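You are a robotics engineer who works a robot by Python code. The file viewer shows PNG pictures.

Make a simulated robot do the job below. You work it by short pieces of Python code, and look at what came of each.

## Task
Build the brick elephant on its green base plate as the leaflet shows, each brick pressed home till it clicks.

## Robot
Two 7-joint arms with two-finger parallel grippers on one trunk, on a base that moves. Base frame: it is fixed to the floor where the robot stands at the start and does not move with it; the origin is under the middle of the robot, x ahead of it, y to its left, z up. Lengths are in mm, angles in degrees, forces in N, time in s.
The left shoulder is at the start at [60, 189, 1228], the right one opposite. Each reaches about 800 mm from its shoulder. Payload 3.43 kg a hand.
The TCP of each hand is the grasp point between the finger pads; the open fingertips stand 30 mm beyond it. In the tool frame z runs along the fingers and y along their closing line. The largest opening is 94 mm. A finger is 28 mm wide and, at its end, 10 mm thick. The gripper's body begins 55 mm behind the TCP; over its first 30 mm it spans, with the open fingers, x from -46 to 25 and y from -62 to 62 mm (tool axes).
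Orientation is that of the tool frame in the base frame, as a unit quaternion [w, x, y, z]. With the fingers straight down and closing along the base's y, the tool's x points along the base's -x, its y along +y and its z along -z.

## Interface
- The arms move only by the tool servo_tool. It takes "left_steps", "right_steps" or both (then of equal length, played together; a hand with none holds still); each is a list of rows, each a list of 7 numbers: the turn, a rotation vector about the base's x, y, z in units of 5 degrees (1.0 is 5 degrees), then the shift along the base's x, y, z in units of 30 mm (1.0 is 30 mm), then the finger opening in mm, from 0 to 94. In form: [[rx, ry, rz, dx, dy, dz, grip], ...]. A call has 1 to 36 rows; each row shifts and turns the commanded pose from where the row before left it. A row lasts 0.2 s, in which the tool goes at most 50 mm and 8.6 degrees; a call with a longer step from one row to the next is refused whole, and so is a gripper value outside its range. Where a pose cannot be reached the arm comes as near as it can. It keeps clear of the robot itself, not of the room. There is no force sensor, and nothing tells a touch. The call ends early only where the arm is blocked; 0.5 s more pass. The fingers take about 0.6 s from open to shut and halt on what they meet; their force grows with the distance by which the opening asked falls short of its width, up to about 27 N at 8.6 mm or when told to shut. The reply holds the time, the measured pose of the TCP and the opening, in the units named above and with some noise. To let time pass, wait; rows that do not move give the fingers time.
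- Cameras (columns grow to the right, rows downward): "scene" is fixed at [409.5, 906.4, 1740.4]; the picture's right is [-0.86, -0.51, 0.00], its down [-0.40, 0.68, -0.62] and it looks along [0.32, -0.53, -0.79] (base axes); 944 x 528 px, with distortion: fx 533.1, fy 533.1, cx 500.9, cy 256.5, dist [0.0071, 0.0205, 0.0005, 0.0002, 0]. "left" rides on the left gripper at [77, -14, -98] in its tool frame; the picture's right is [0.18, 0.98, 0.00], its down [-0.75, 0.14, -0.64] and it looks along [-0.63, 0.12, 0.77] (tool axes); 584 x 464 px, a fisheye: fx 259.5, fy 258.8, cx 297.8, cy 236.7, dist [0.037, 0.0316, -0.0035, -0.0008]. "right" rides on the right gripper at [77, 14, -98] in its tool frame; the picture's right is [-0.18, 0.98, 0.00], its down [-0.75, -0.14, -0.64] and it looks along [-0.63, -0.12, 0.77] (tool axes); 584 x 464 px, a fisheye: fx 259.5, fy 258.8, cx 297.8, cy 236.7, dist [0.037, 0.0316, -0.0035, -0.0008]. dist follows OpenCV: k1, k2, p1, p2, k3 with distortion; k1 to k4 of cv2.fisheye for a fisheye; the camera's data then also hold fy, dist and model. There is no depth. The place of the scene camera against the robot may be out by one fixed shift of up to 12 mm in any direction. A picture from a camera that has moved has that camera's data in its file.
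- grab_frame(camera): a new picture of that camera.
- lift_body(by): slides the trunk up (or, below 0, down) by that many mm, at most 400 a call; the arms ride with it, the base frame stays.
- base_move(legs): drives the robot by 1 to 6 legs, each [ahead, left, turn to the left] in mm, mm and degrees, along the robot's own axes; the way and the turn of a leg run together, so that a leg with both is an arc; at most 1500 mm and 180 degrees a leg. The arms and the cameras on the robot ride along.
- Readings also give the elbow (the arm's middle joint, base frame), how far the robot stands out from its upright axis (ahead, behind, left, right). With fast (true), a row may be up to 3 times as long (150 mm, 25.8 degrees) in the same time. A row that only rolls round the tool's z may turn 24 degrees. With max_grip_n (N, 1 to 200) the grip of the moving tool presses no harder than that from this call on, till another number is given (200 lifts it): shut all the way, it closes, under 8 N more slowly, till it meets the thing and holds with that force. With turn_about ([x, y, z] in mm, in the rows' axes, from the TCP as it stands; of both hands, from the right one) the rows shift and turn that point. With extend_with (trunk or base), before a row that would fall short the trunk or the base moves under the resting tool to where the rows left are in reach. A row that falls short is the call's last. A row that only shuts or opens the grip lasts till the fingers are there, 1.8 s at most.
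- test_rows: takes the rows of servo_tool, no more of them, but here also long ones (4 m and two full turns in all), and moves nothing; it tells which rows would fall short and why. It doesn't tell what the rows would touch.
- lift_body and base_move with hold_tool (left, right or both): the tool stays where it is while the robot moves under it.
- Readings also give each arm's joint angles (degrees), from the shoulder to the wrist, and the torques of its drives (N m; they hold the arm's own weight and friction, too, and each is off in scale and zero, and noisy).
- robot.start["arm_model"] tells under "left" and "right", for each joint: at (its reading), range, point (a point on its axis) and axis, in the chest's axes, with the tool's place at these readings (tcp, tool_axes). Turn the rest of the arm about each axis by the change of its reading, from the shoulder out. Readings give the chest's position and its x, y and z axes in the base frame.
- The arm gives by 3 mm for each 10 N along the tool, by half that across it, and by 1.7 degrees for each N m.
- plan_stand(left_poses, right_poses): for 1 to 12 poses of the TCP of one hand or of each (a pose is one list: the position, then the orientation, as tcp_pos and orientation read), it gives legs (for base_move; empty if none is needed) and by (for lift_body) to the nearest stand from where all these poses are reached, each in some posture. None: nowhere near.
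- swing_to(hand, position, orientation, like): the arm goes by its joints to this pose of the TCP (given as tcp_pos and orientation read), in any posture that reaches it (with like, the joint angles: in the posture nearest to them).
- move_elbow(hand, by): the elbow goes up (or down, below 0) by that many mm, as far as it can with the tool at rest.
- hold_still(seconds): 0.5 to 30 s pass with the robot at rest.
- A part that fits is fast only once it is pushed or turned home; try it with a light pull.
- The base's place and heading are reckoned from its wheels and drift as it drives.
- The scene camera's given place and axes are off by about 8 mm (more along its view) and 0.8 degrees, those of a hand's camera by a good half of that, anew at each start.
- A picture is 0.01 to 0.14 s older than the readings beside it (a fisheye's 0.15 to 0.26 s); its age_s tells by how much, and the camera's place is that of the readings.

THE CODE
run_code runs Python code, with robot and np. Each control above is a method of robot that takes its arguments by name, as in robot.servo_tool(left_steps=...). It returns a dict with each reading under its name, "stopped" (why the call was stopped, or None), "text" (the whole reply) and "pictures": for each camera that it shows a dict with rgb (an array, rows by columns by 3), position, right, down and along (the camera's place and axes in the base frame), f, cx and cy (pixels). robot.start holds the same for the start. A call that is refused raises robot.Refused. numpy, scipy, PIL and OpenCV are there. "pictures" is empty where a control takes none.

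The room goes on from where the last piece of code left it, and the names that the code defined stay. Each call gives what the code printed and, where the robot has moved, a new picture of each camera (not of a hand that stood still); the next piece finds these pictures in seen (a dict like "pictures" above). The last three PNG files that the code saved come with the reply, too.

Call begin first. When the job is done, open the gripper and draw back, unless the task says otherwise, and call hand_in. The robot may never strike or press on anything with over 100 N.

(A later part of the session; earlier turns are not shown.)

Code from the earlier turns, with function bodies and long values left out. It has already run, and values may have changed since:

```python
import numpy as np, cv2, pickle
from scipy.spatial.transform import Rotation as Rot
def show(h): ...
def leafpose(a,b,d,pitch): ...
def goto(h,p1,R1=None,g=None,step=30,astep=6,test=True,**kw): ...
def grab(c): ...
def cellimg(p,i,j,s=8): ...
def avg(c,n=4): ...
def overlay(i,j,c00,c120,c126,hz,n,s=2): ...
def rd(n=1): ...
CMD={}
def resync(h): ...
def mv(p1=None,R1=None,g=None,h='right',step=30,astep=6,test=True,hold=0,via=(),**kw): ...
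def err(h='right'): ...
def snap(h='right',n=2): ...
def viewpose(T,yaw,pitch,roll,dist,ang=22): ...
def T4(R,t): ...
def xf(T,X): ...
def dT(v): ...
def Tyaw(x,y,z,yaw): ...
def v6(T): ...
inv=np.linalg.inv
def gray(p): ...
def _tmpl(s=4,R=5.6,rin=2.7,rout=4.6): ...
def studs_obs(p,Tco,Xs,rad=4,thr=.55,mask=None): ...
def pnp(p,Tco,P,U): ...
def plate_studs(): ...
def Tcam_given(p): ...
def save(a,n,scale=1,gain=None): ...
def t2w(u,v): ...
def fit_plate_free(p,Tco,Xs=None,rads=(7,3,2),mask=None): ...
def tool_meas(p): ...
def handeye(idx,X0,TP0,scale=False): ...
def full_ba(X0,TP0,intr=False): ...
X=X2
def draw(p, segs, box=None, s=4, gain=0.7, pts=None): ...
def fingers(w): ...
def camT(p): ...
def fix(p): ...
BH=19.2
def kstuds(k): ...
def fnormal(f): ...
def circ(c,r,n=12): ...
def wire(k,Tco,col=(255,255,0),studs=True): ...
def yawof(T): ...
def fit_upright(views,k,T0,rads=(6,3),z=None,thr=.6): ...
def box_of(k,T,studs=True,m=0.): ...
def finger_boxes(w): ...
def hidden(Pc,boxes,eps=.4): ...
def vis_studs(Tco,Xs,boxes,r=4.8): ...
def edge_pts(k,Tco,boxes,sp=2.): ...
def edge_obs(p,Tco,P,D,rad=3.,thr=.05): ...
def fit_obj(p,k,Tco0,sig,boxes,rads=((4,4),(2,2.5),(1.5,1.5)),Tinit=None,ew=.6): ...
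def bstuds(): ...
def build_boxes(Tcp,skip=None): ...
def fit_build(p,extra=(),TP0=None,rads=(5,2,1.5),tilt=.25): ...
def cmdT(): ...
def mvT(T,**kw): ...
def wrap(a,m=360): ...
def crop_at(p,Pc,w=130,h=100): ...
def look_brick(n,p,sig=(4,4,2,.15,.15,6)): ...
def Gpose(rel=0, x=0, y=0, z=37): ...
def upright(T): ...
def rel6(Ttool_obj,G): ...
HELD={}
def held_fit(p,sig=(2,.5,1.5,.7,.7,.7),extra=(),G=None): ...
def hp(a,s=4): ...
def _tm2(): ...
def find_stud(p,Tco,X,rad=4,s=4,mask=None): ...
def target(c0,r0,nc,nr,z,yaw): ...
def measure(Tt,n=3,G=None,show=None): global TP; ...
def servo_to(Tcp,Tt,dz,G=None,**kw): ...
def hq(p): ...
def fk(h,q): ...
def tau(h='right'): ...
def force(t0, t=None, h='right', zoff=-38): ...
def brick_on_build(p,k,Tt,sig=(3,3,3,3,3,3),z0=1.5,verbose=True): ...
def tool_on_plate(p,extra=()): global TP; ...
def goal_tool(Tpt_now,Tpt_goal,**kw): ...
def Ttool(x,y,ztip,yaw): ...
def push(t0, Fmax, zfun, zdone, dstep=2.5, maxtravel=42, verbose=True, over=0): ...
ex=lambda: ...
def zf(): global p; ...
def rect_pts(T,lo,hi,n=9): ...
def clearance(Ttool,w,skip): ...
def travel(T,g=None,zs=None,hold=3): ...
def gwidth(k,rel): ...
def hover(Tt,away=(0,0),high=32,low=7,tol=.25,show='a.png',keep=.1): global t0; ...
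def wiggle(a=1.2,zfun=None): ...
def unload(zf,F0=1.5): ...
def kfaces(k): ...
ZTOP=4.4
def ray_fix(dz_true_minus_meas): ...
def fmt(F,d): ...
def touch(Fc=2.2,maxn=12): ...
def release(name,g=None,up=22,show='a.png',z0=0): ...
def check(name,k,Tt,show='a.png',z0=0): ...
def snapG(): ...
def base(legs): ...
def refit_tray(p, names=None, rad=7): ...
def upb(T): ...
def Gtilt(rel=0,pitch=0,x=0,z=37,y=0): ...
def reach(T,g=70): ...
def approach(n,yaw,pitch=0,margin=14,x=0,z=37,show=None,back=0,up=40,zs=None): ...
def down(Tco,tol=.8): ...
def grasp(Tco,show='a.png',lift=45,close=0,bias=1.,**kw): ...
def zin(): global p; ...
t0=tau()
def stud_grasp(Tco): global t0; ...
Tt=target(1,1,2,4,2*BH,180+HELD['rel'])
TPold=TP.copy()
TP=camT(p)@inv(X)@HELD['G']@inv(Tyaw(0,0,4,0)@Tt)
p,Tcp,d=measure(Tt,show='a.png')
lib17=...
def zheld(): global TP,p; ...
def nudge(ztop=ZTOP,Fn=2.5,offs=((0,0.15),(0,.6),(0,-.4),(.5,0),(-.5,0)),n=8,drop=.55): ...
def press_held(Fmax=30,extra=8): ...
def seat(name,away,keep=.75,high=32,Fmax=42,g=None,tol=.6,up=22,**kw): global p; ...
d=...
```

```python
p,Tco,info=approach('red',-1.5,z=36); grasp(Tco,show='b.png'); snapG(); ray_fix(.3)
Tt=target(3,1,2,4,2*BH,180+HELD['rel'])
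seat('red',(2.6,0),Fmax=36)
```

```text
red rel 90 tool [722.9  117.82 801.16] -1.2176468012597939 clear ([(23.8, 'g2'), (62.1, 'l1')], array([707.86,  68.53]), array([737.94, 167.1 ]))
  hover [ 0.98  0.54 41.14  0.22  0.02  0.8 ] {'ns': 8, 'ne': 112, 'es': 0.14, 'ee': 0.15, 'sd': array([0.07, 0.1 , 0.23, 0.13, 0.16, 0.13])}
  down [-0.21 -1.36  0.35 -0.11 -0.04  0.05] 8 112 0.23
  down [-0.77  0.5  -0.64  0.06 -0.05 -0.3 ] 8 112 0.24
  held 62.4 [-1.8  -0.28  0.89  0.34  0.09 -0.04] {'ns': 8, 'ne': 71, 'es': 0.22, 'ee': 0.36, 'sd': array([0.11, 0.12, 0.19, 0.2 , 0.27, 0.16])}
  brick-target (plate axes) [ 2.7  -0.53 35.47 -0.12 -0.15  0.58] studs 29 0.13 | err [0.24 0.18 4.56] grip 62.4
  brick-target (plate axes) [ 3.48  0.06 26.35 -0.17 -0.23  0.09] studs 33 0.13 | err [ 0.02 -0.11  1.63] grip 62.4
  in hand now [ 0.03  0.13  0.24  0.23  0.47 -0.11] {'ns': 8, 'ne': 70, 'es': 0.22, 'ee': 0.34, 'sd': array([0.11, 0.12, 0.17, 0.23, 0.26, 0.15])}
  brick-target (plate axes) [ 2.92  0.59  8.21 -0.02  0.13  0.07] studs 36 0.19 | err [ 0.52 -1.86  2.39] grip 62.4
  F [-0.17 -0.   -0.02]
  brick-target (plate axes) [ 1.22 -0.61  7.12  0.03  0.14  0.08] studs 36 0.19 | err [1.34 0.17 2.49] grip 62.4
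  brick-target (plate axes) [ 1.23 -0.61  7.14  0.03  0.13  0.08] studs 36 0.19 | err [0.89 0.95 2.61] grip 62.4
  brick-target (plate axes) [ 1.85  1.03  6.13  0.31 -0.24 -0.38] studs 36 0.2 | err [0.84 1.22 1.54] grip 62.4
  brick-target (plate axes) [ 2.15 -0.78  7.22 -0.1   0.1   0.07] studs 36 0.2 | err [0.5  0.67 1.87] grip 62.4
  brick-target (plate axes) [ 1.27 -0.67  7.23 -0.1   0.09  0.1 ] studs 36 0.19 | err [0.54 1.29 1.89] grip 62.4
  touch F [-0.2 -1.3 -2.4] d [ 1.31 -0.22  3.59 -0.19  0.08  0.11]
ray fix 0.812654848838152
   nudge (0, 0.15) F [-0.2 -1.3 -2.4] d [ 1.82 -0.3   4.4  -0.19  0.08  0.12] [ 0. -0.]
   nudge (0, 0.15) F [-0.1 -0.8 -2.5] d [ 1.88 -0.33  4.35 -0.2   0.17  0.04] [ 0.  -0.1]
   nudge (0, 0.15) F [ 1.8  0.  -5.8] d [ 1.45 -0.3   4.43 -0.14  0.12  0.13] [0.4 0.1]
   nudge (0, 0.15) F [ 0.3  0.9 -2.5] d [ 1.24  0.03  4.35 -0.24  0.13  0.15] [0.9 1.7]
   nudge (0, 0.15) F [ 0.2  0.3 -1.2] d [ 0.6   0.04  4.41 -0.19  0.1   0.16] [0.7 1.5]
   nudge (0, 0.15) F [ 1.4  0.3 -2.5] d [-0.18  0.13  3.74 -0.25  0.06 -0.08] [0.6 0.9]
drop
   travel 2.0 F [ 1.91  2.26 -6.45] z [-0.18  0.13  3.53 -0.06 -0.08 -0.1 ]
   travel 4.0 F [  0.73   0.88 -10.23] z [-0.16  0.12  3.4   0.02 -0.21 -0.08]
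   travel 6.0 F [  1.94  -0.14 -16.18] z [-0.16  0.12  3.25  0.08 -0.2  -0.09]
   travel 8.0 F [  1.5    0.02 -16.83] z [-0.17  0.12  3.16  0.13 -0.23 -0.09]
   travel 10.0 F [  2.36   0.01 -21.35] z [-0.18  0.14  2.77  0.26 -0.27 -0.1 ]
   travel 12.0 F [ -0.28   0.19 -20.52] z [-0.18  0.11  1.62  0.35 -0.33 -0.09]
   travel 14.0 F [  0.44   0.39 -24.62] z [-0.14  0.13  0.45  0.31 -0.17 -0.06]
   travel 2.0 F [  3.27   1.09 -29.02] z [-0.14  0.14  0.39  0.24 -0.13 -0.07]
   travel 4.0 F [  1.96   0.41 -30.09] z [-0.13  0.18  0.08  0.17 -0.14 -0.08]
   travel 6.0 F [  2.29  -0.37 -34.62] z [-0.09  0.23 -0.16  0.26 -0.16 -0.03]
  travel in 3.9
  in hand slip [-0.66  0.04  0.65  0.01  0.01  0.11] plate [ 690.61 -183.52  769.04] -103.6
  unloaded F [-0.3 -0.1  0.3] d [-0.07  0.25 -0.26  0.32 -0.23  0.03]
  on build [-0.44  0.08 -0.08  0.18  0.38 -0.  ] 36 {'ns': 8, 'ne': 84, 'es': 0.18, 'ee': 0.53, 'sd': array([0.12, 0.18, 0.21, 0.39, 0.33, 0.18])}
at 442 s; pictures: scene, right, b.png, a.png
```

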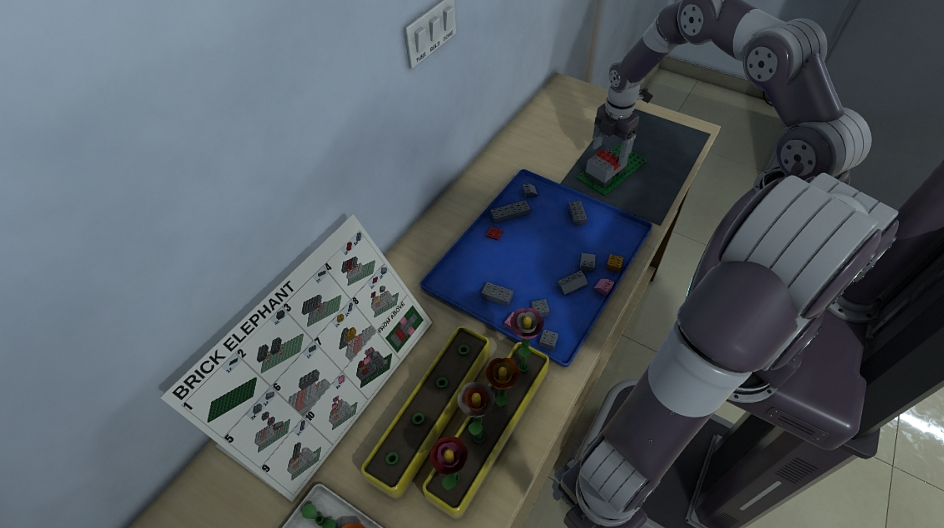

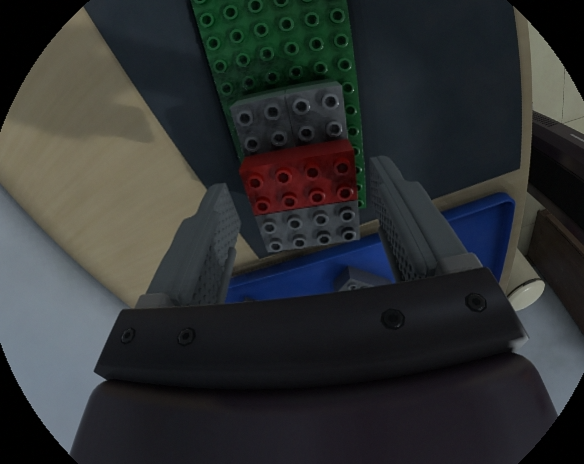

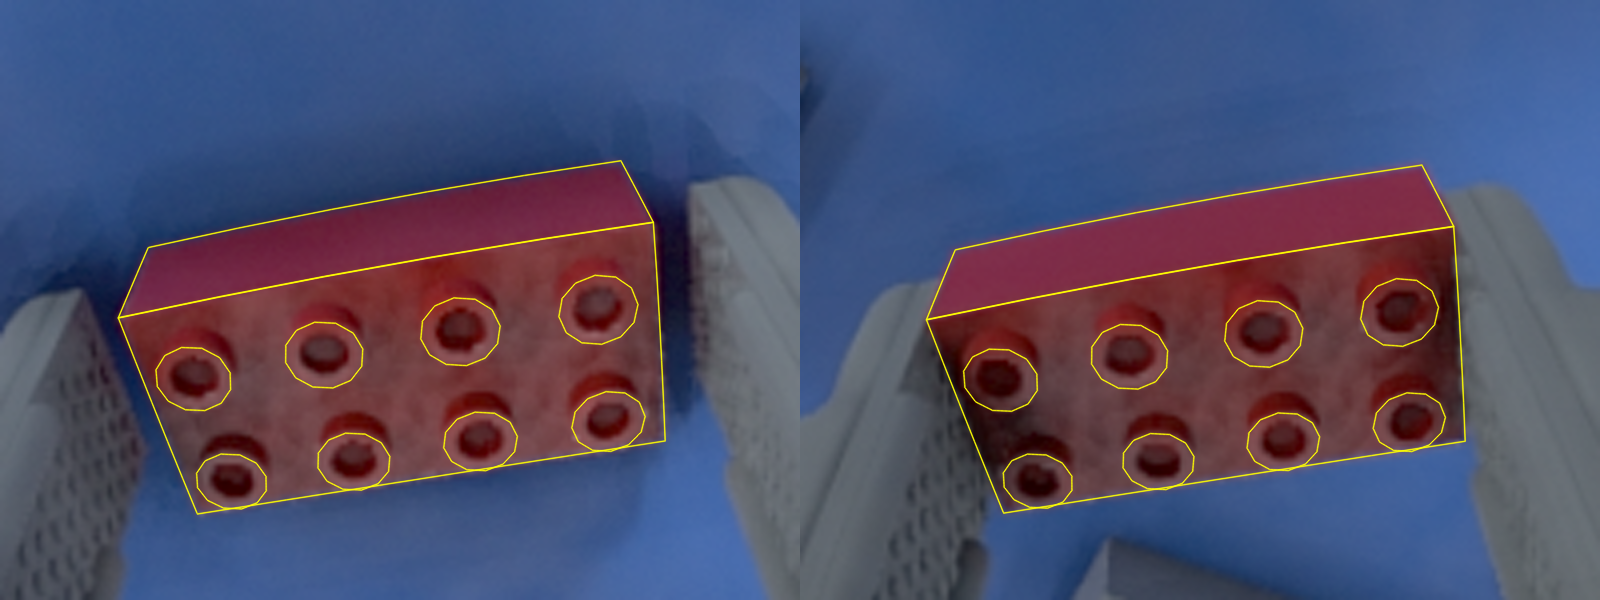

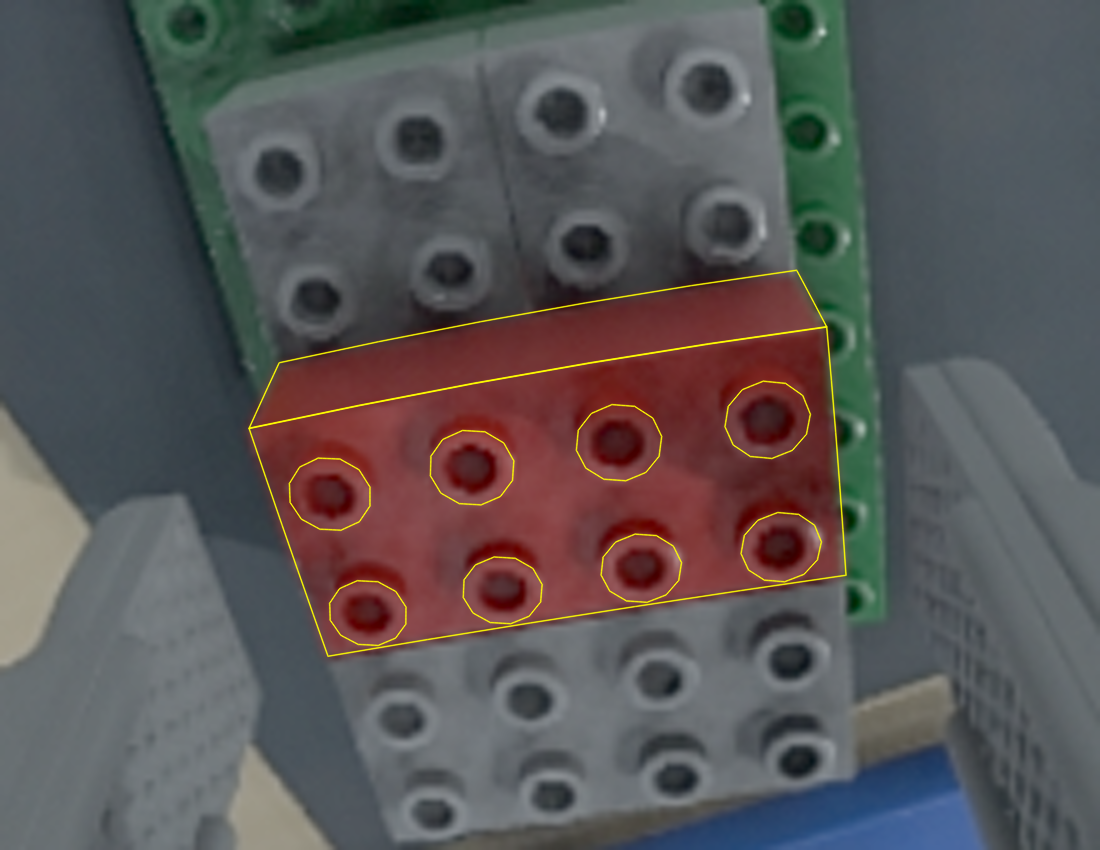

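```python
p,Tco,info=approach('g2',39.5,z=36); grasp(Tco,show='b.png'); snapG(); ray_fix(.6)
Tt=target(5,1,2,4,2*BH,180+HELD['rel'])
seat('back2',(2.6,0),Fmax=33,tol=.9)
```

```text
g2 rel -90 tool [693.7   23.82 800.26] 39.697265263553106 clear ([(74.8, 's32'), (78.4, 's22')], array([651.63, -22.82]), array([735.76,  70.47]))
  hover [ 2.38 -3.21 40.74  0.29 -0.54  0.79] {'ns': 8, 'ne': 112, 'es': 0.12, 'ee': 0.16, 'sd': array([0.06, 0.11, 0.22, 0.23, 0.14, 0.12])}
  down [-0.32  1.07  0.28  0.31 -0.93 -0.04] 8 112 0.17
  down [-0.23 -0.04 -0.3   0.26 -0.83 -0.04] 8 112 0.21
  held 62.5 [-0.3  -0.09  0.26 -0.    0.4   0.13] {'ns': 8, 'ne': 84, 'es': 0.53, 'ee': 0.35, 'sd': array([0.09, 0.11, 0.19, 0.25, 0.22, 0.14])}
  brick-target (plate axes) [ 2.19 -0.56 33.96 -0.4   0.5   0.34] studs 39 0.15 | err [-0.15  0.67  1.94] grip 62.4
  brick-target (plate axes) [ 1.21 -0.43 26.9  -0.11 -0.03  0.39] studs 43 0.13 | err [-1.42  1.77  2.5 ] grip 62.4
  in hand now [-0.29  0.04  0.67  0.1   0.14  0.03] {'ns': 8, 'ne': 83, 'es': 0.31, 'ee': 0.29, 'sd': array([0.09, 0.1 , 0.16, 0.2 , 0.21, 0.14])}
  brick-target (plate axes) [ 2.58  0.71  8.35 -0.19  0.07 -0.12] studs 43 0.14 | err [0.97 1.12 2.99] grip 62.4
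  F [-0.19  0.15 -0.24]
  brick-target (plate axes) [ 2.45 -0.4   6.94  0.06 -0.3  -0.16] studs 43 0.16 | err [-0.5   1.87  1.35] grip 62.4
  touch F [-0.3  0.3 -2.2] d [ 2.34  0.09  4.71  0.14 -0.31 -0.14]
ray fix -0.3129644876562576
   nudge (0, 0.15) F [-0.3  0.3 -2.2] d [ 2.15  0.13  4.4   0.14 -0.3  -0.14] [ 0. -0.]
   nudge (0, 0.15) F [-0.5  0.4 -2.4] d [ 2.07 -0.22  4.2   0.12 -0.26 -0.14] [ 0.1 -0.1]
   nudge (0, 0.15) F [ 1.   0.  -3.3] d [ 2.03 -0.33  4.19  0.07 -0.27 -0.14] [0.2 0.1]
   nudge (0, 0.15) F [ 1.2  0.9 -3.1] d [ 1.45 -0.2   4.16  0.05 -0.28 -0.13] [0.  1.2]
   nudge (0, 0.15) F [ 0.2 -0.3 -0.7] d [-0.16  0.69  4.06 -0.   -0.3  -0.11] [-0.6  0.6]
   nudge (0, 0.15) F [-0.1  0.6 -1. ] d [-0.28  0.1   3.69  0.09 -0.36 -0.19] [-0.5  0.4]
drop
   travel 2.0 F [ 0.23 -1.08 -4.9 ] z [-0.29  0.09  3.35  0.1  -0.26 -0.01]
   travel 4.0 F [ 0.39 -1.11 -8.07] z [-0.28  0.1   3.27  0.12 -0.25 -0.01]
   travel 6.0 F [  0.91  -1.1  -12.23] z [-0.29  0.1   3.07  0.16 -0.29 -0.01]
   travel 8.0 F [  1.46  -1.25 -16.19] z [-0.3   0.1   2.9   0.21 -0.34 -0.02]
   travel 10.0 F [  1.6    0.57 -19.96] z [-0.31  0.11  2.7   0.35 -0.34 -0.  ]
   travel 12.0 F [ -0.19  -1.69 -20.02] z [-0.27  0.12  0.25  0.55 -0.37 -0.01]
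   travel 2.0 F [ -0.07  -2.06 -22.54] z [-0.33  0.13  0.15  0.58 -0.19  0.01]
   travel 4.0 F [ -0.06  -0.47 -26.62] z [-0.32  0.13  0.15  0.57 -0.18  0.01]
   travel 6.0 F [  0.2   -0.4  -29.47] z [-0.31  0.12  0.09  0.58 -0.17  0.03]
  travel in 3.6
  in hand slip [-0.58 -0.08  0.64  0.34 -0.47  0.24] plate [ 688.85 -183.14  769.05] -103.7
  unloaded F [0.2 0.6 0.3] d [-0.33  0.2  -0.23  0.57 -0.2   0.03]
  on build [-0.27  0.28 -0.03  1.05 -0.07 -0.34] 46 {'ns': 8, 'ne': 87, 'es': 0.24, 'ee': 0.35, 'sd': array([0.11, 0.16, 0.18, 0.37, 0.32, 0.18])}
at 471 s; pictures: scene, right, b.png, a.png
```

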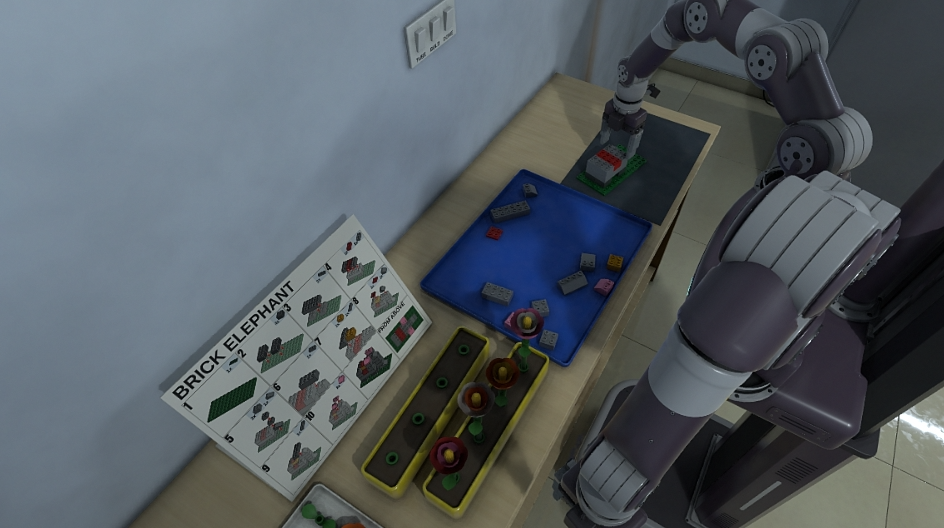

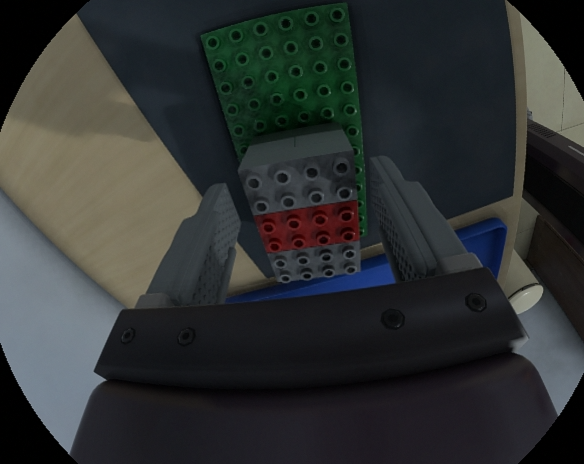

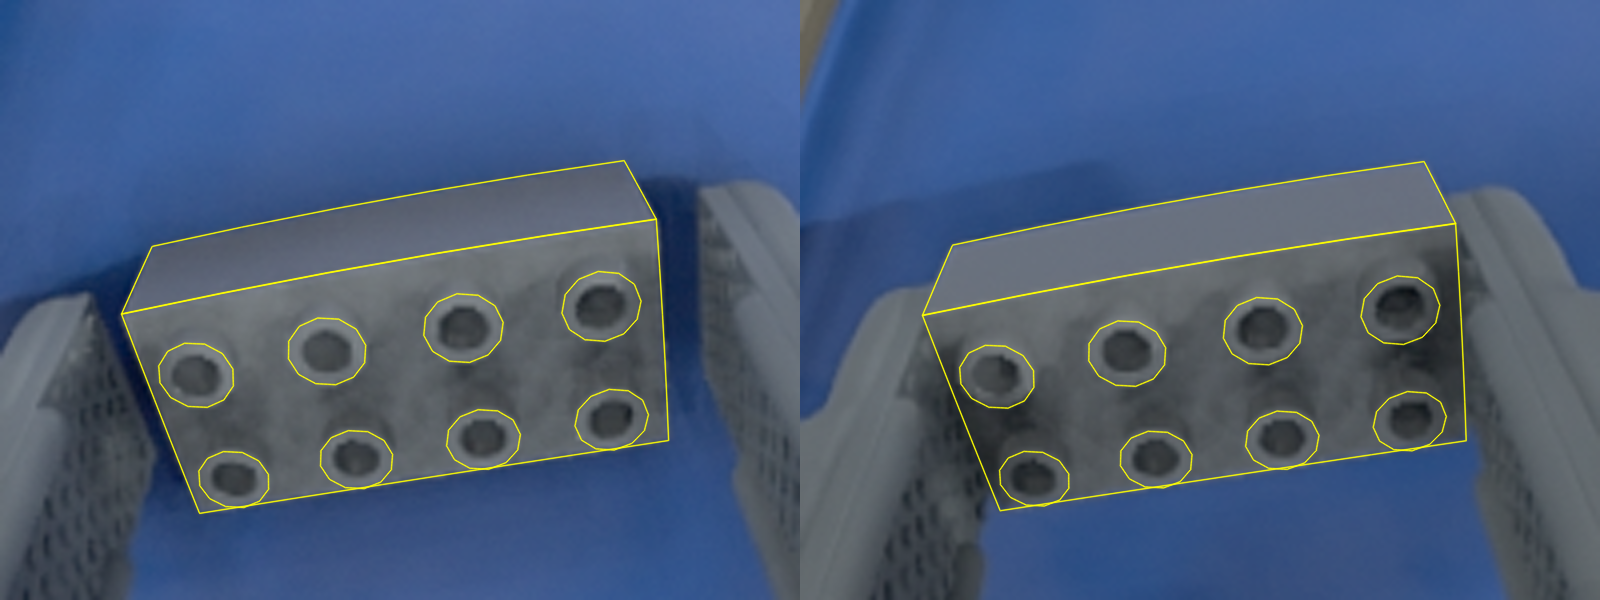

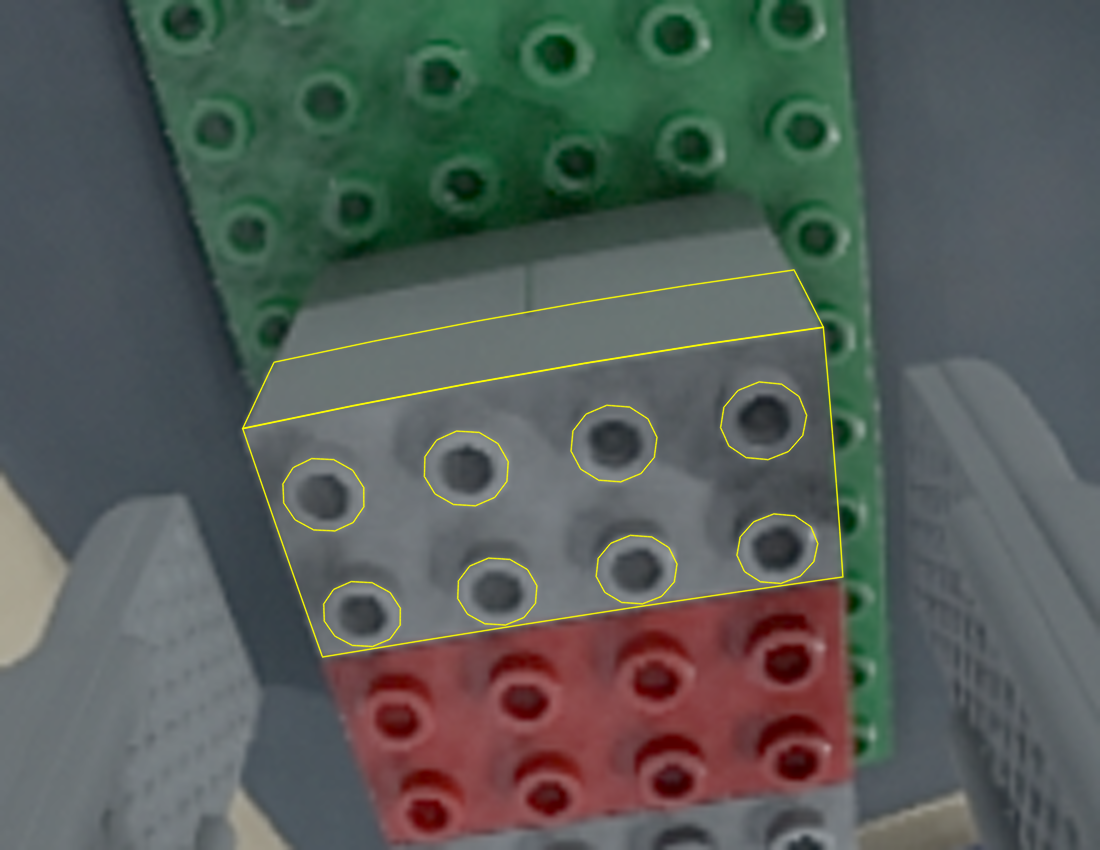

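```python
p,Tco,info=approach('s32',110,z=36.5,x=3,show='b.png'); grasp(Tco,bias=.5)
```

```text
s32 rel -180 tool [605.34 151.12 800.03] 110.4752571029341 clear ([(11.4, 'or'), (24.0, 's24')], array([569.52, 126.47]), array([641.15, 175.78]))
  hover [ 3.81  1.19 39.26  0.32  0.09  0.77] {'ns': 2, 'ne': 87, 'es': 0.25, 'ee': 0.37, 'sd': array([0.16, 0.07, 0.37, 0.15, 0.16, 0.24])}
  down [-1.99  0.03 -0.3   0.08 -0.05 -0.29] 2 88 0.56
  down [-0.11 -0.09 -0.26  0.1  -0.07 -0.12] 2 88 0.68
  held 30.4 [-0.04 -0.04 -0.39  0.17  0.04 -0.18] {'ns': 2, 'ne': 54, 'es': 0.31, 'ee': 1.03, 'sd': array([0.19, 0.12, 0.27, 0.32, 0.29, 0.25])}
at 483 s; pictures: scene, right, b.png, a.png
```

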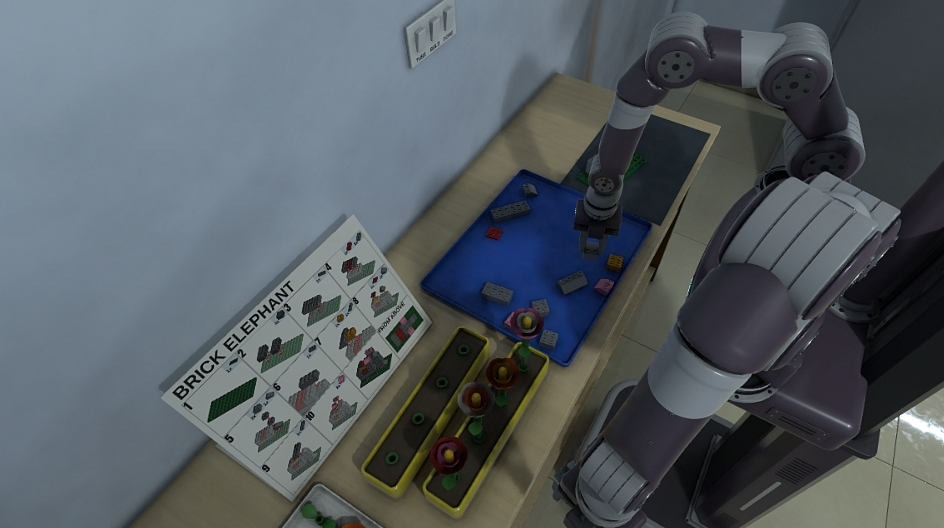

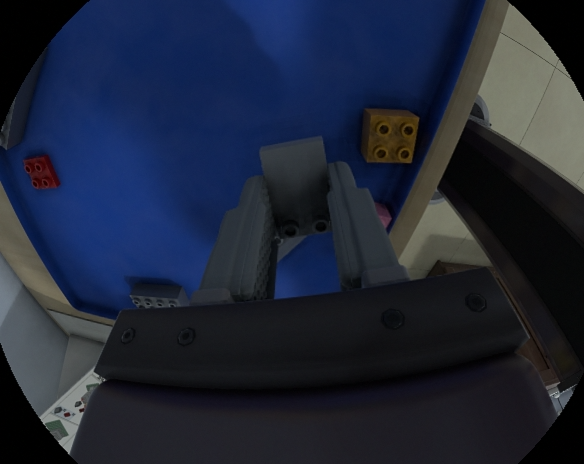

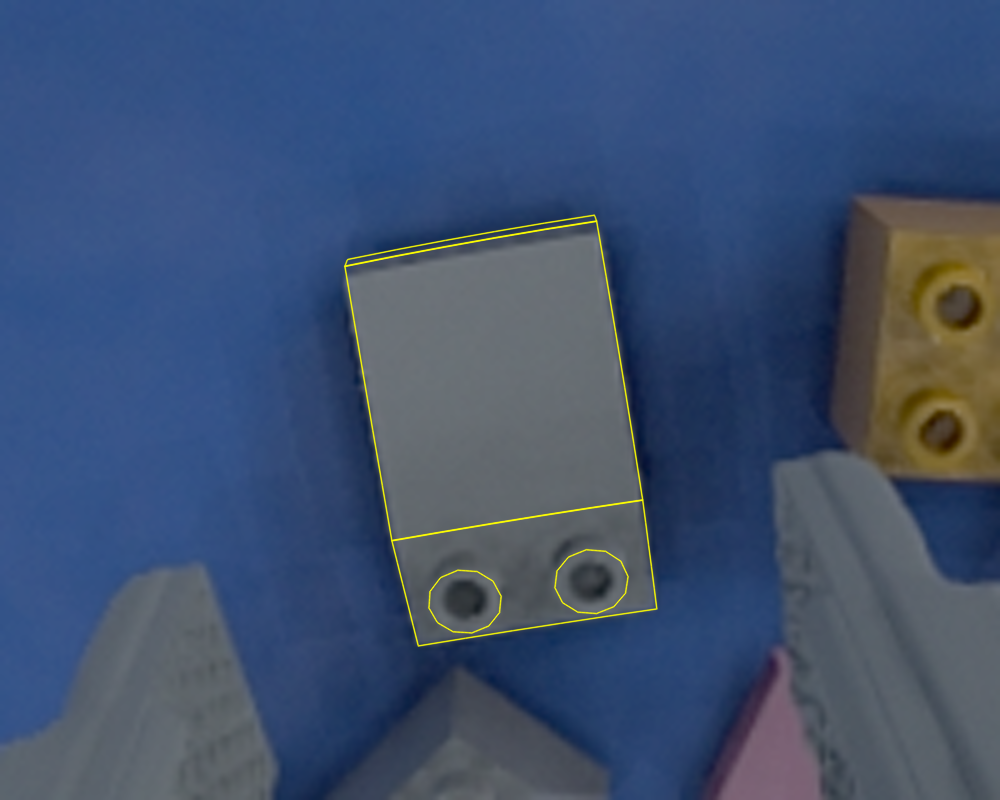

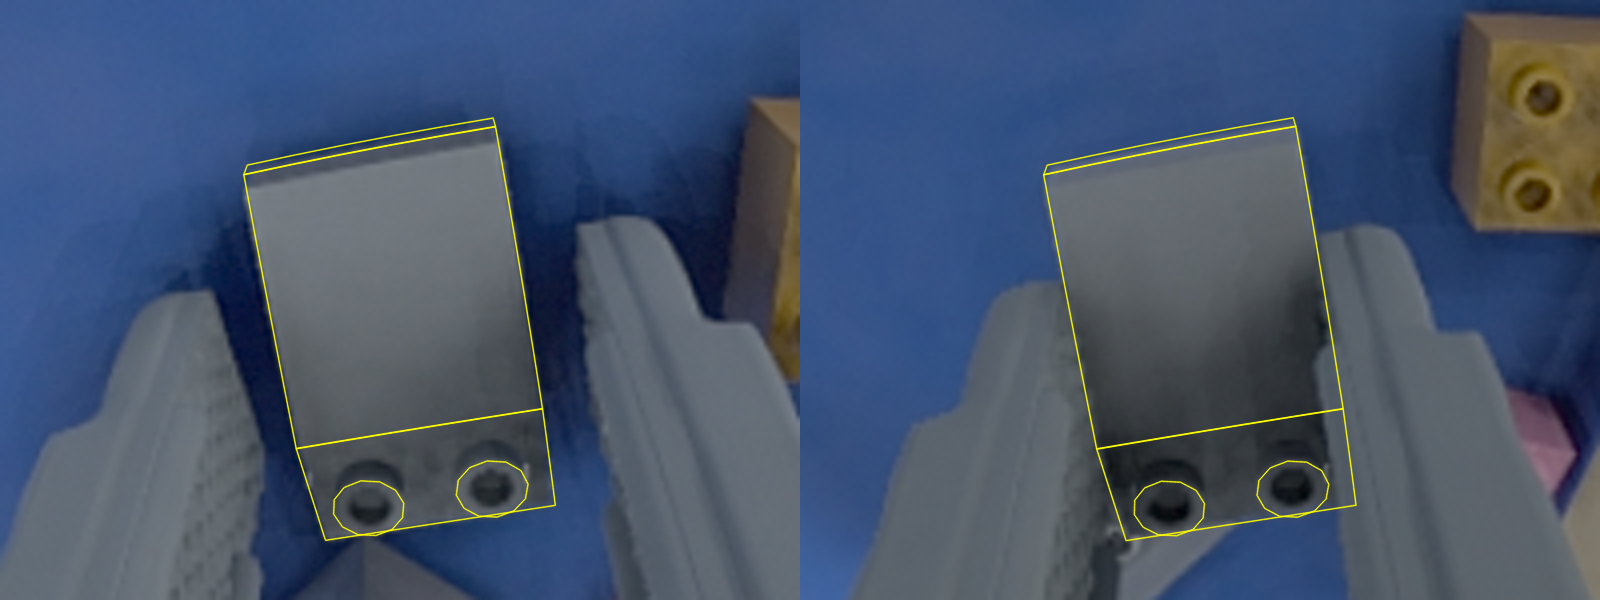

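```python
ph=p; p=snap(n=4)
for LIP in (5,5.7,6.4,7,7.7):
    Tco,i1=fit_obj(ph,'S32',inv(X)@Tyaw(0,0,40,0)@HELD['G0']@dT([3.5,-1,0,0,0,0]),(3,3,3,.3,.3,2),finger_boxes(ph['grip']))
    T2,i2=held_fit(p,sig=(1,.3,1,.3,.3,.3),G=HELD['G0'])
    print(LIP,rel6(X@Tco,HELD['G0']),i1['es'],i1['ee'],'|',rel6(X@T2,HELD['G0']),i2['es'],i2['ee'])
LIP=6.4
T2,i2=held_fit(p,sig=(1,.3,1,.3,.3,.3),G=HELD['G0']); HELD['G']=X@T2; snapG(); ray_fix(.5)
save(draw(p,wire('S32',inv(X)@HELD['G']),(230,120,370,250),6,.6),'b.png')
Tt=target(8,2,3,2,0,0)
p,Tcp,d=hover(Tt,away=(0,2),keep=1,tol=.7,high=25)
```

```text
5 [ 3.39  1.22 39.8   0.11 -0.2   0.72] 0.27 0.35 | [-1.03 -0.14  0.97  0.09  0.64 -0.11] 0.28 0.5
5.7 [ 3.    1.17 40.48  0.11 -0.06  0.74] 0.3 0.34 | [-0.96 -0.13  1.21  0.02  2.1   0.06] 0.3 0.39
6.4 [ 2.95  1.19 40.62  0.09 -0.06  0.83] 0.27 0.31 | [-1.01 -0.07  1.02  0.02  1.01  0.08] 0.31 0.3
7 [ 2.99  1.21 40.62  0.08 -0.11  0.84] 0.22 0.26 | [-1.   -0.04  0.89  0.03  0.38  0.06] 0.29 0.17
7.7 [ 3.06  1.23 40.53  0.06 -0.17  0.86] 0.19 0.19 | [-0.92 -0.    0.78  0.03  0.06  0.05] 0.26 0.13
  brick-target (plate axes) [-1.22 -0.84 24.46 -0.58  0.08  0.48] studs 11 0.1 | err [-1.12  2.3  -0.55] grip 30.4
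  brick-target (plate axes) [-0.39  0.91 19.8  -0.02  0.1   0.02] studs 10 0.09 | err [-1.44  3.05 -0.19] grip 30.4
  in hand now [ 1.    0.33  0.26 -0.03  0.   -0.07] {'ns': 0, 'ne': 53, 'es': None, 'ee': 0.37, 'sd': array([0.15, 0.14, 0.35, 0.29, 0.29, 0.25])}
  brick-target (plate axes) [ 0.57  3.47  8.63 -0.15  0.08  0.06] studs 10 0.09 | err [-0.72  1.17  0.3 ] grip 30.4
  F [-0.12  0.29  0.3 ]
  brick-target (plate axes) [ 0.43  2.78  8.4  -0.23  0.02  0.11] studs 10 0.08 | err [0.94 1.28 1.05] grip 30.4
  brick-target (plate axes) [ 0.17  2.08  8.36  0.19 -0.53 -0.32] studs 10 0.09 | err [-0.09  0.72  3.56] grip 30.4
  brick-target (plate axes) [ 0.09  1.92  8.46  0.1  -0.12  0.16] studs 10 0.08 | err [-0.08  0.59  5.  ] grip 30.4
at 494 s; pictures: scene, right, b.png, a.png
```

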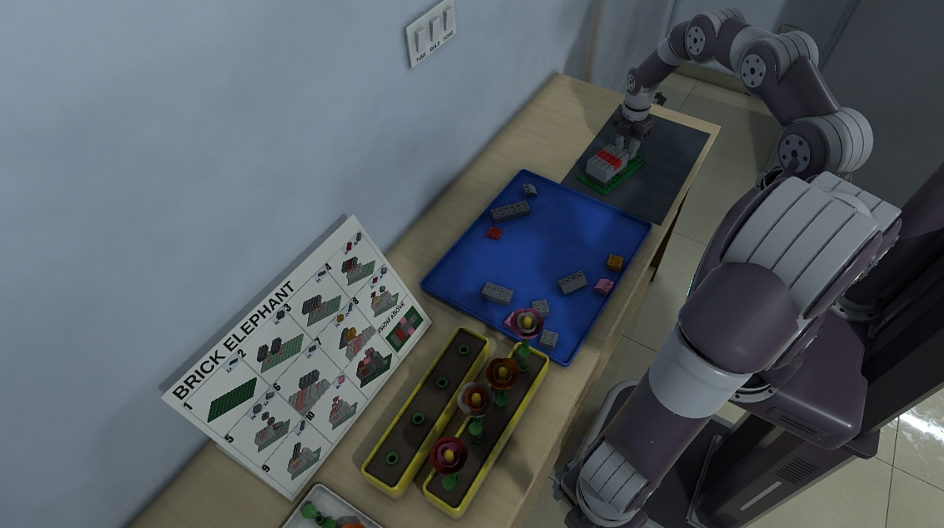

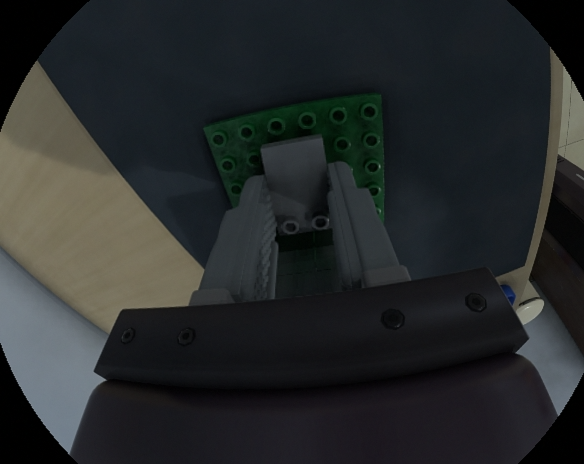

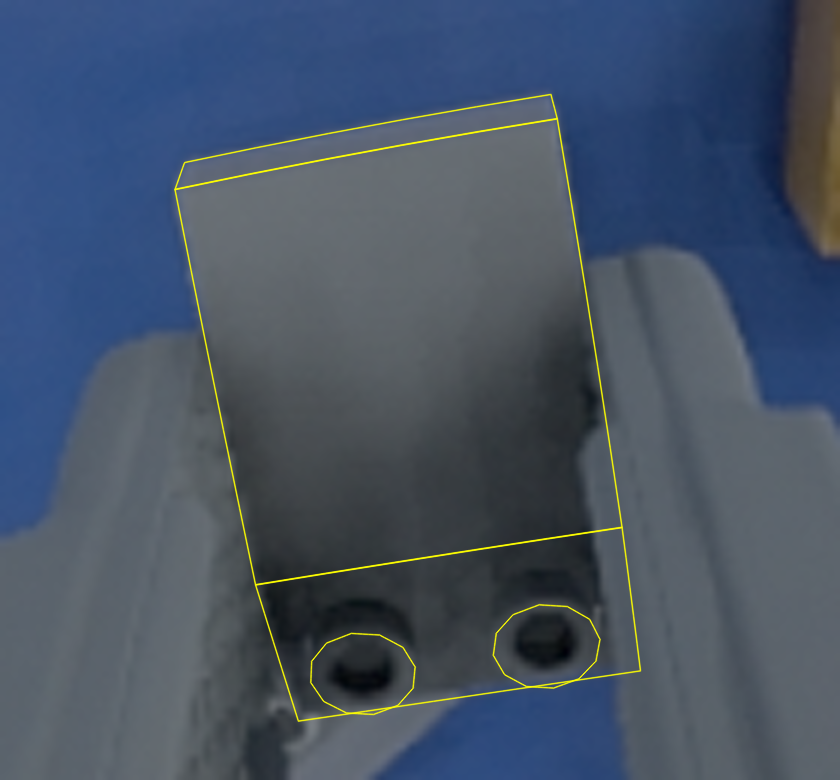

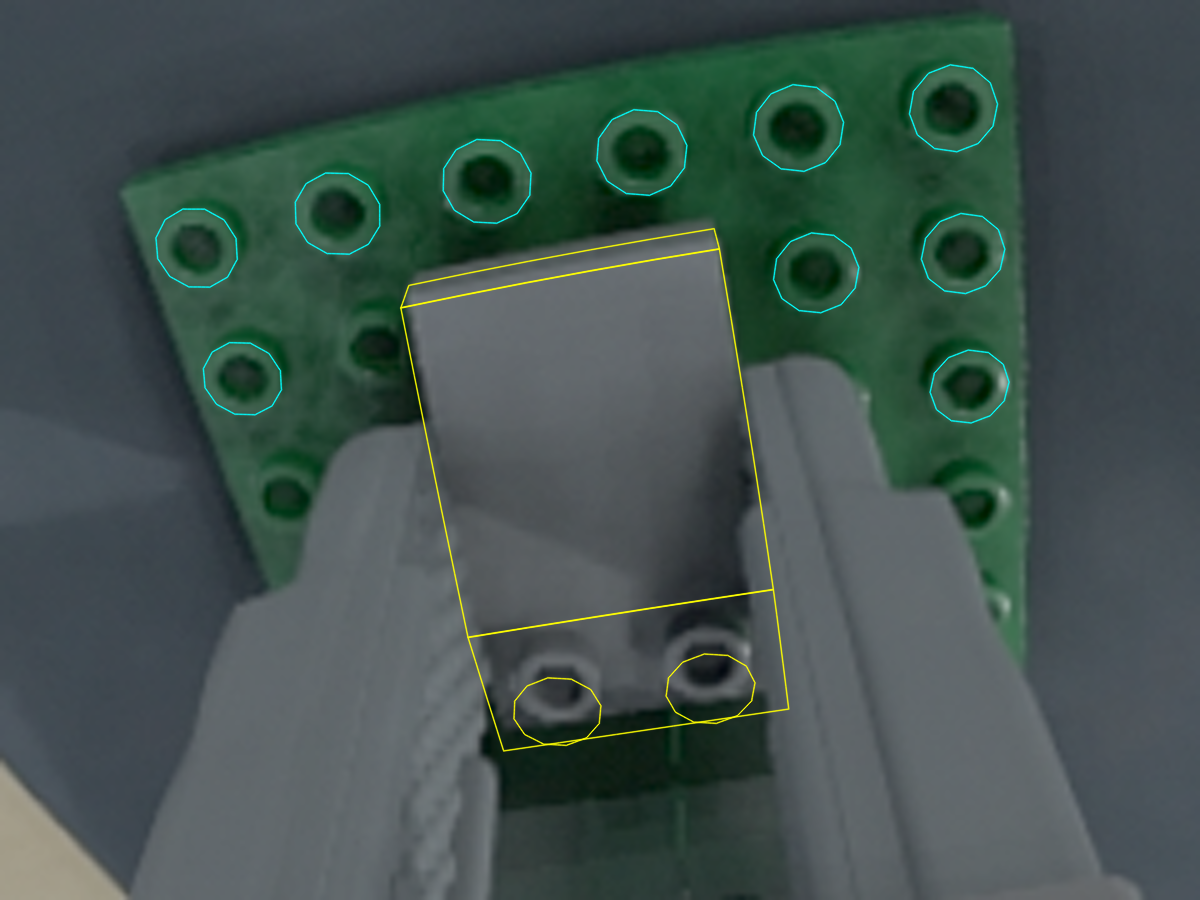

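```python
print(force(t0)); LIP=7.7
mv(CMD['right'][0]+[0,0,22],step=8,hold=2); p=snap(n=4)
best=[]
for a in (-15,-10,-5,0,5,10,15):
    Gi=dT([0,0,24,0,0,0])@dT([0,0,0,0,a,0])@dT([0,0,-24,0,0,0])@HELD['G']
    T2,i2=fit_obj(p,'S32',inv(X)@Gi,(3,.3,3,.3,5,.3),finger_boxes(p['grip']),rads=((4,4),(2,2.5),(1.5,1.5)))
    print(a,rel6(X@T2,HELD['G0']),i2); best.append((i2['ee']+(0 if i2['ns']==2 else 1),T2))
T2=min(best,key=lambda b:b[0])[1]
save(np.hstack([draw(p,[],(230,120,370,250),6,.6),draw(p,wire('S32',T2),(230,120,370,250),6,.6)]),'a.png')
```

```text
[0. 0. 0.]
-15 [-1.25  0.09  4.57 -0.02 -1.33 -0.02] {'ns': 2, 'ne': 54, 'es': 0.14, 'ee': 0.14, 'sd': array([0.14, 0.1 , 0.27, 0.29, 0.69, 0.17])}
-10 [-1.25  0.09  4.58 -0.02 -1.33 -0.01] {'ns': 2, 'ne': 53, 'es': 0.14, 'ee': 0.14, 'sd': array([0.15, 0.1 , 0.27, 0.28, 0.69, 0.18])}
-5 [-1.24  0.08  4.58 -0.01 -1.29 -0.  ] {'ns': 2, 'ne': 53, 'es': 0.14, 'ee': 0.13, 'sd': array([0.16, 0.1 , 0.26, 0.28, 0.68, 0.19])}
0 [-1.23  0.07  4.55  0.02 -1.28  0.03] {'ns': 2, 'ne': 54, 'es': 0.15, 'ee': 0.14, 'sd': array([0.18, 0.1 , 0.26, 0.28, 0.68, 0.19])}
5 [-1.22  0.07  4.56  0.03 -1.21  0.04] {'ns': 2, 'ne': 54, 'es': 0.15, 'ee': 0.14, 'sd': array([0.19, 0.1 , 0.25, 0.28, 0.69, 0.2 ])}
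10 [-1.2   0.08  4.58  0.01 -1.08  0.02] {'ns': 2, 'ne': 53, 'es': 0.14, 'ee': 0.13, 'sd': array([0.2 , 0.1 , 0.24, 0.27, 0.69, 0.2 ])}
15 [-1.21  0.06  4.55  0.05 -1.18  0.05] {'ns': 2, 'ne': 54, 'es': 0.15, 'ee': 0.13, 'sd': array([0.22, 0.1 , 0.23, 0.27, 0.69, 0.21])}
at 495 s; pictures: scene, right, a.png
```

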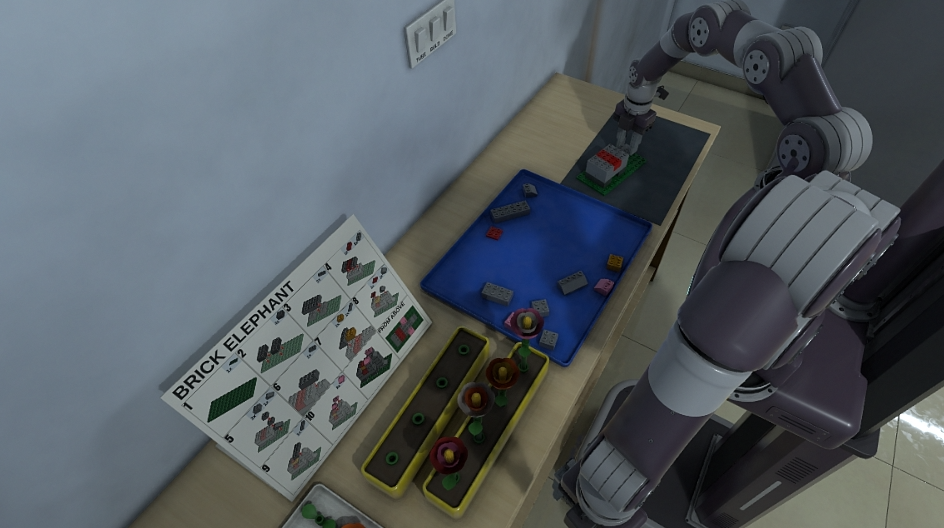

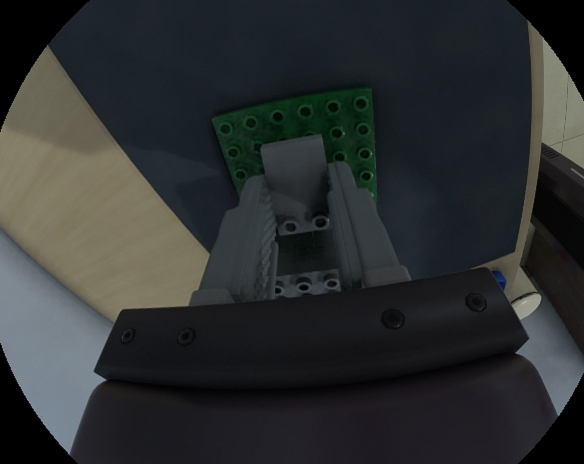

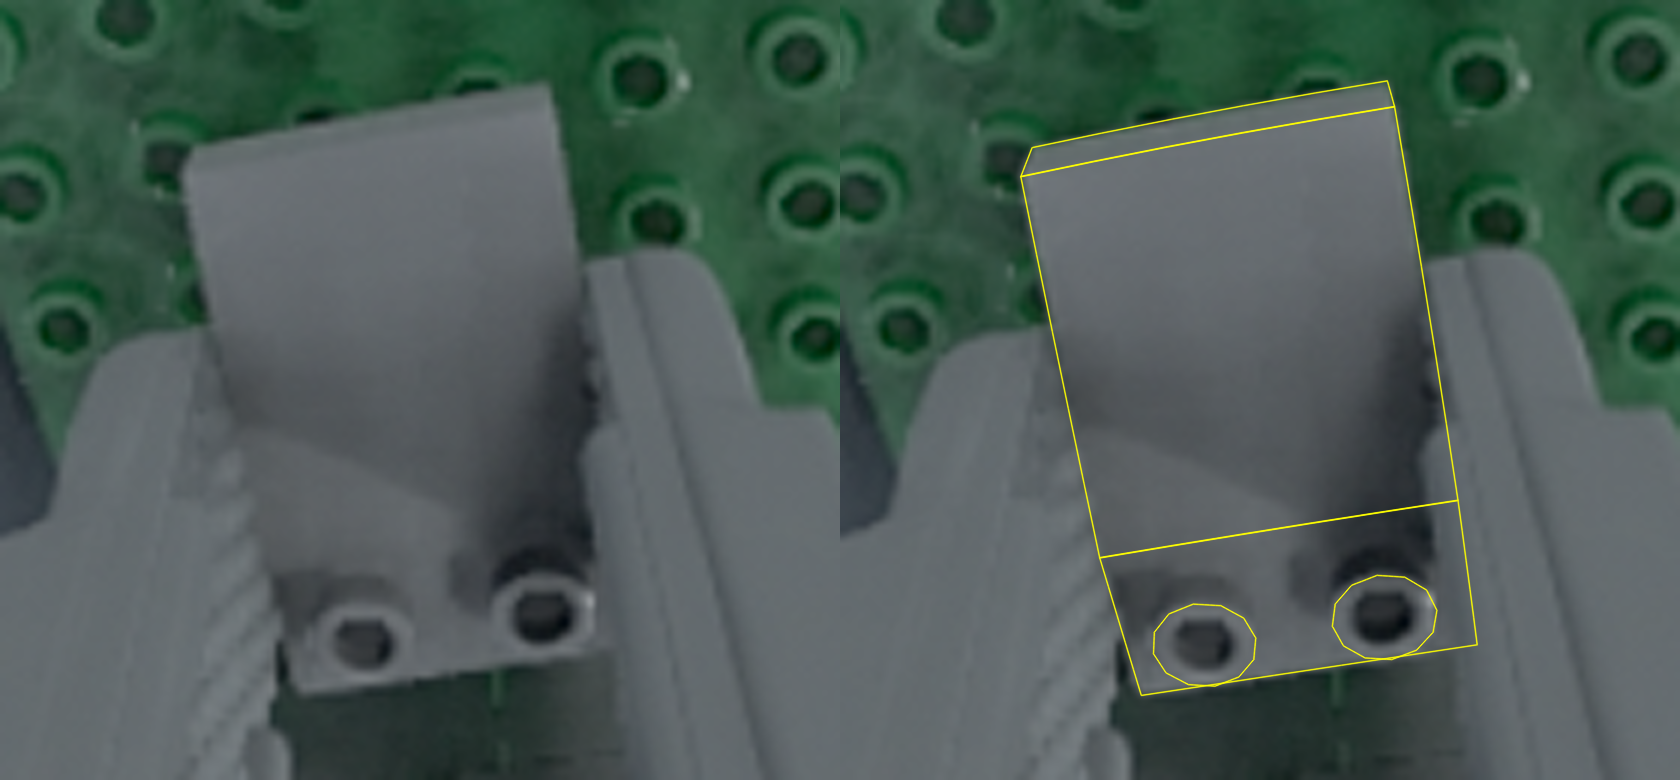

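```python
HELD['G']=X@T2; 
G=HELD['G']; c=xf(G,[0,0,15]); G[:3,:3]=Rot.from_rotvec(np.radians([0,-.6,0.05])).as_matrix()@HELD['G0'][:3,:3]; G[:3,3]=c-G[:3,:3]@[0,0,15]; ray_fix(.5)
def hover2(away,low=7,tol=.7):
    global t0,p
    A=Tyaw(away[0],away[1],0,0)@Tt
    t0=tau()
    for i in range(4):
        p,Tcp,d=measure(Tt)
        if i and np.abs(d[:2]-away).max()<tol and abs(d[5])<.3: break
        servo_to(Tcp,A,low,step=8,hold=2)
    print('in hand',hq(p),'F',force(t0)); t0=tau()
hover2((0,2))
d=touch(); print('ray fix',ZTOP-d[2],hq(p))
if abs(ZTOP-d[2])<2:
    if np.abs(d[:2]).max()>.7: ray_fix(ZTOP-d[2])
    ok=nudge(); print(ok)
    if ok and press_held(Fmax=28): release('tip',up=30)
```

```text
brick-target (plate axes) [-0.14  1.3  23.19  0.21  0.99  0.21] studs 11 0.09 | err [-0.28  1.89  0.1 ] grip 30.4
  brick-target (plate axes) [ 0.01  3.09  6.56 -0.41 -0.03  0.08] studs 10 0.1 | err [ 0.79 -0.1  -0.08] grip 30.4
  brick-target (plate axes) [ 1.06  2.59  6.76  0.19 -0.02  0.23] studs 10 0.12 | err [ 0.84 -0.53  0.39] grip 30.4
  brick-target (plate axes) [-1.02  1.19  6.67  0.18  0.01 -0.37] studs 10 0.11 | err [-0.7   0.84 -0.54] grip 30.4
in hand [-0.25 -0.05  0.15  0.12 -0.34 -0.04] F [-0.02 -0.03 -0.69]
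  touch F [ 0.7  0.5 -4.5] d [ 0.42  1.21  4.62  0.11 -0.25  0.08]
ray fix -0.2156473897918314 [-0.36 -0.07  0.42  0.11 -0.54 -0.04]
   nudge (0, 0.15) F [ 0.7  0.5 -4.5] d [ 0.3   1.23  4.4   0.16 -0.24  0.07] [-0. -0.]
   nudge (0, 0.15) F [-0.4  0.1 -2.7] d [ 0.15  0.99  4.45  0.2  -0.13  0.18] [ 0.1 -0.1]
   nudge (0, 0.15) F [-0.6  0.4 -2.6] d [ 0.16  0.97  4.46  0.16 -0.15  0.19] [ 0.1 -0.1]
   nudge (0, 0.15) F [0.2 0.4 0.3] d [-0.45 -0.43  4.42  0.04 -0.08  0.21] [ 0.1 -0.2]
   nudge (0, 0.15) F [ 0.7  0.5 -1. ] d [-0.48 -0.4   4.44  0.01 -0.04  0.19] [ 1.8 -1.4]
   nudge (0, 0.15) F [ 0.6  0.4 -0.6] d [ 0.04  0.02  3.66  0.03 -0.04  0.18] [ 1.6 -0.8]
drop
   travel 2.0 F [ 0.35 -1.14 -5.66] z [ 0.08  0.04  3.36  0.1  -0.11  0.14]
   travel 4.0 F [ 0.7  -1.78 -8.3 ] z [ 0.08  0.04  3.35  0.12 -0.01  0.15]
   travel 6.0 F [  0.96  -0.54 -12.23] z [ 0.07  0.04  3.05  0.13 -0.18  0.15]
   travel 8.0 F [  1.09  -0.56 -12.03] z [ 0.07  0.04  2.47  0.14 -0.14  0.08]
   travel 10.0 F [  1.76  -1.32 -14.29] z [ 0.06  0.04  0.89  0.11 -0.11  0.07]
   travel 2.0 F [  1.95  -1.59 -17.39] z [ 0.07  0.05  0.18  0.09 -0.24  0.04]
   travel 4.0 F [  1.68  -0.59 -20.75] z [ 0.01  0.07 -0.03  0.16 -0.34  0.04]
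   travel 6.0 F [  2.59  -0.48 -25.23] z [-0.01  0.07 -0.04  0.23 -0.25  0.04]
  travel in 3.69
  in hand slip [-0.19 -0.05  0.08  0.16 -0.41  0.  ] plate [ 688.   -181.66  769.1 ] -103.8
  unloaded F [-0.6  0.3  0.2] d [-0.01  0.06 -0.04  0.1  -0.21  0.06]
  on build [-0.14  0.35  0.55  1.34  1.53 -0.37] 13 {'ns': 2, 'ne': 77, 'es': 0.24, 'ee': 0.19, 'sd': array([0.17, 0.25, 0.38, 0.94, 0.84, 0.41])}
at 512 s; pictures: scene, right, a.png
```

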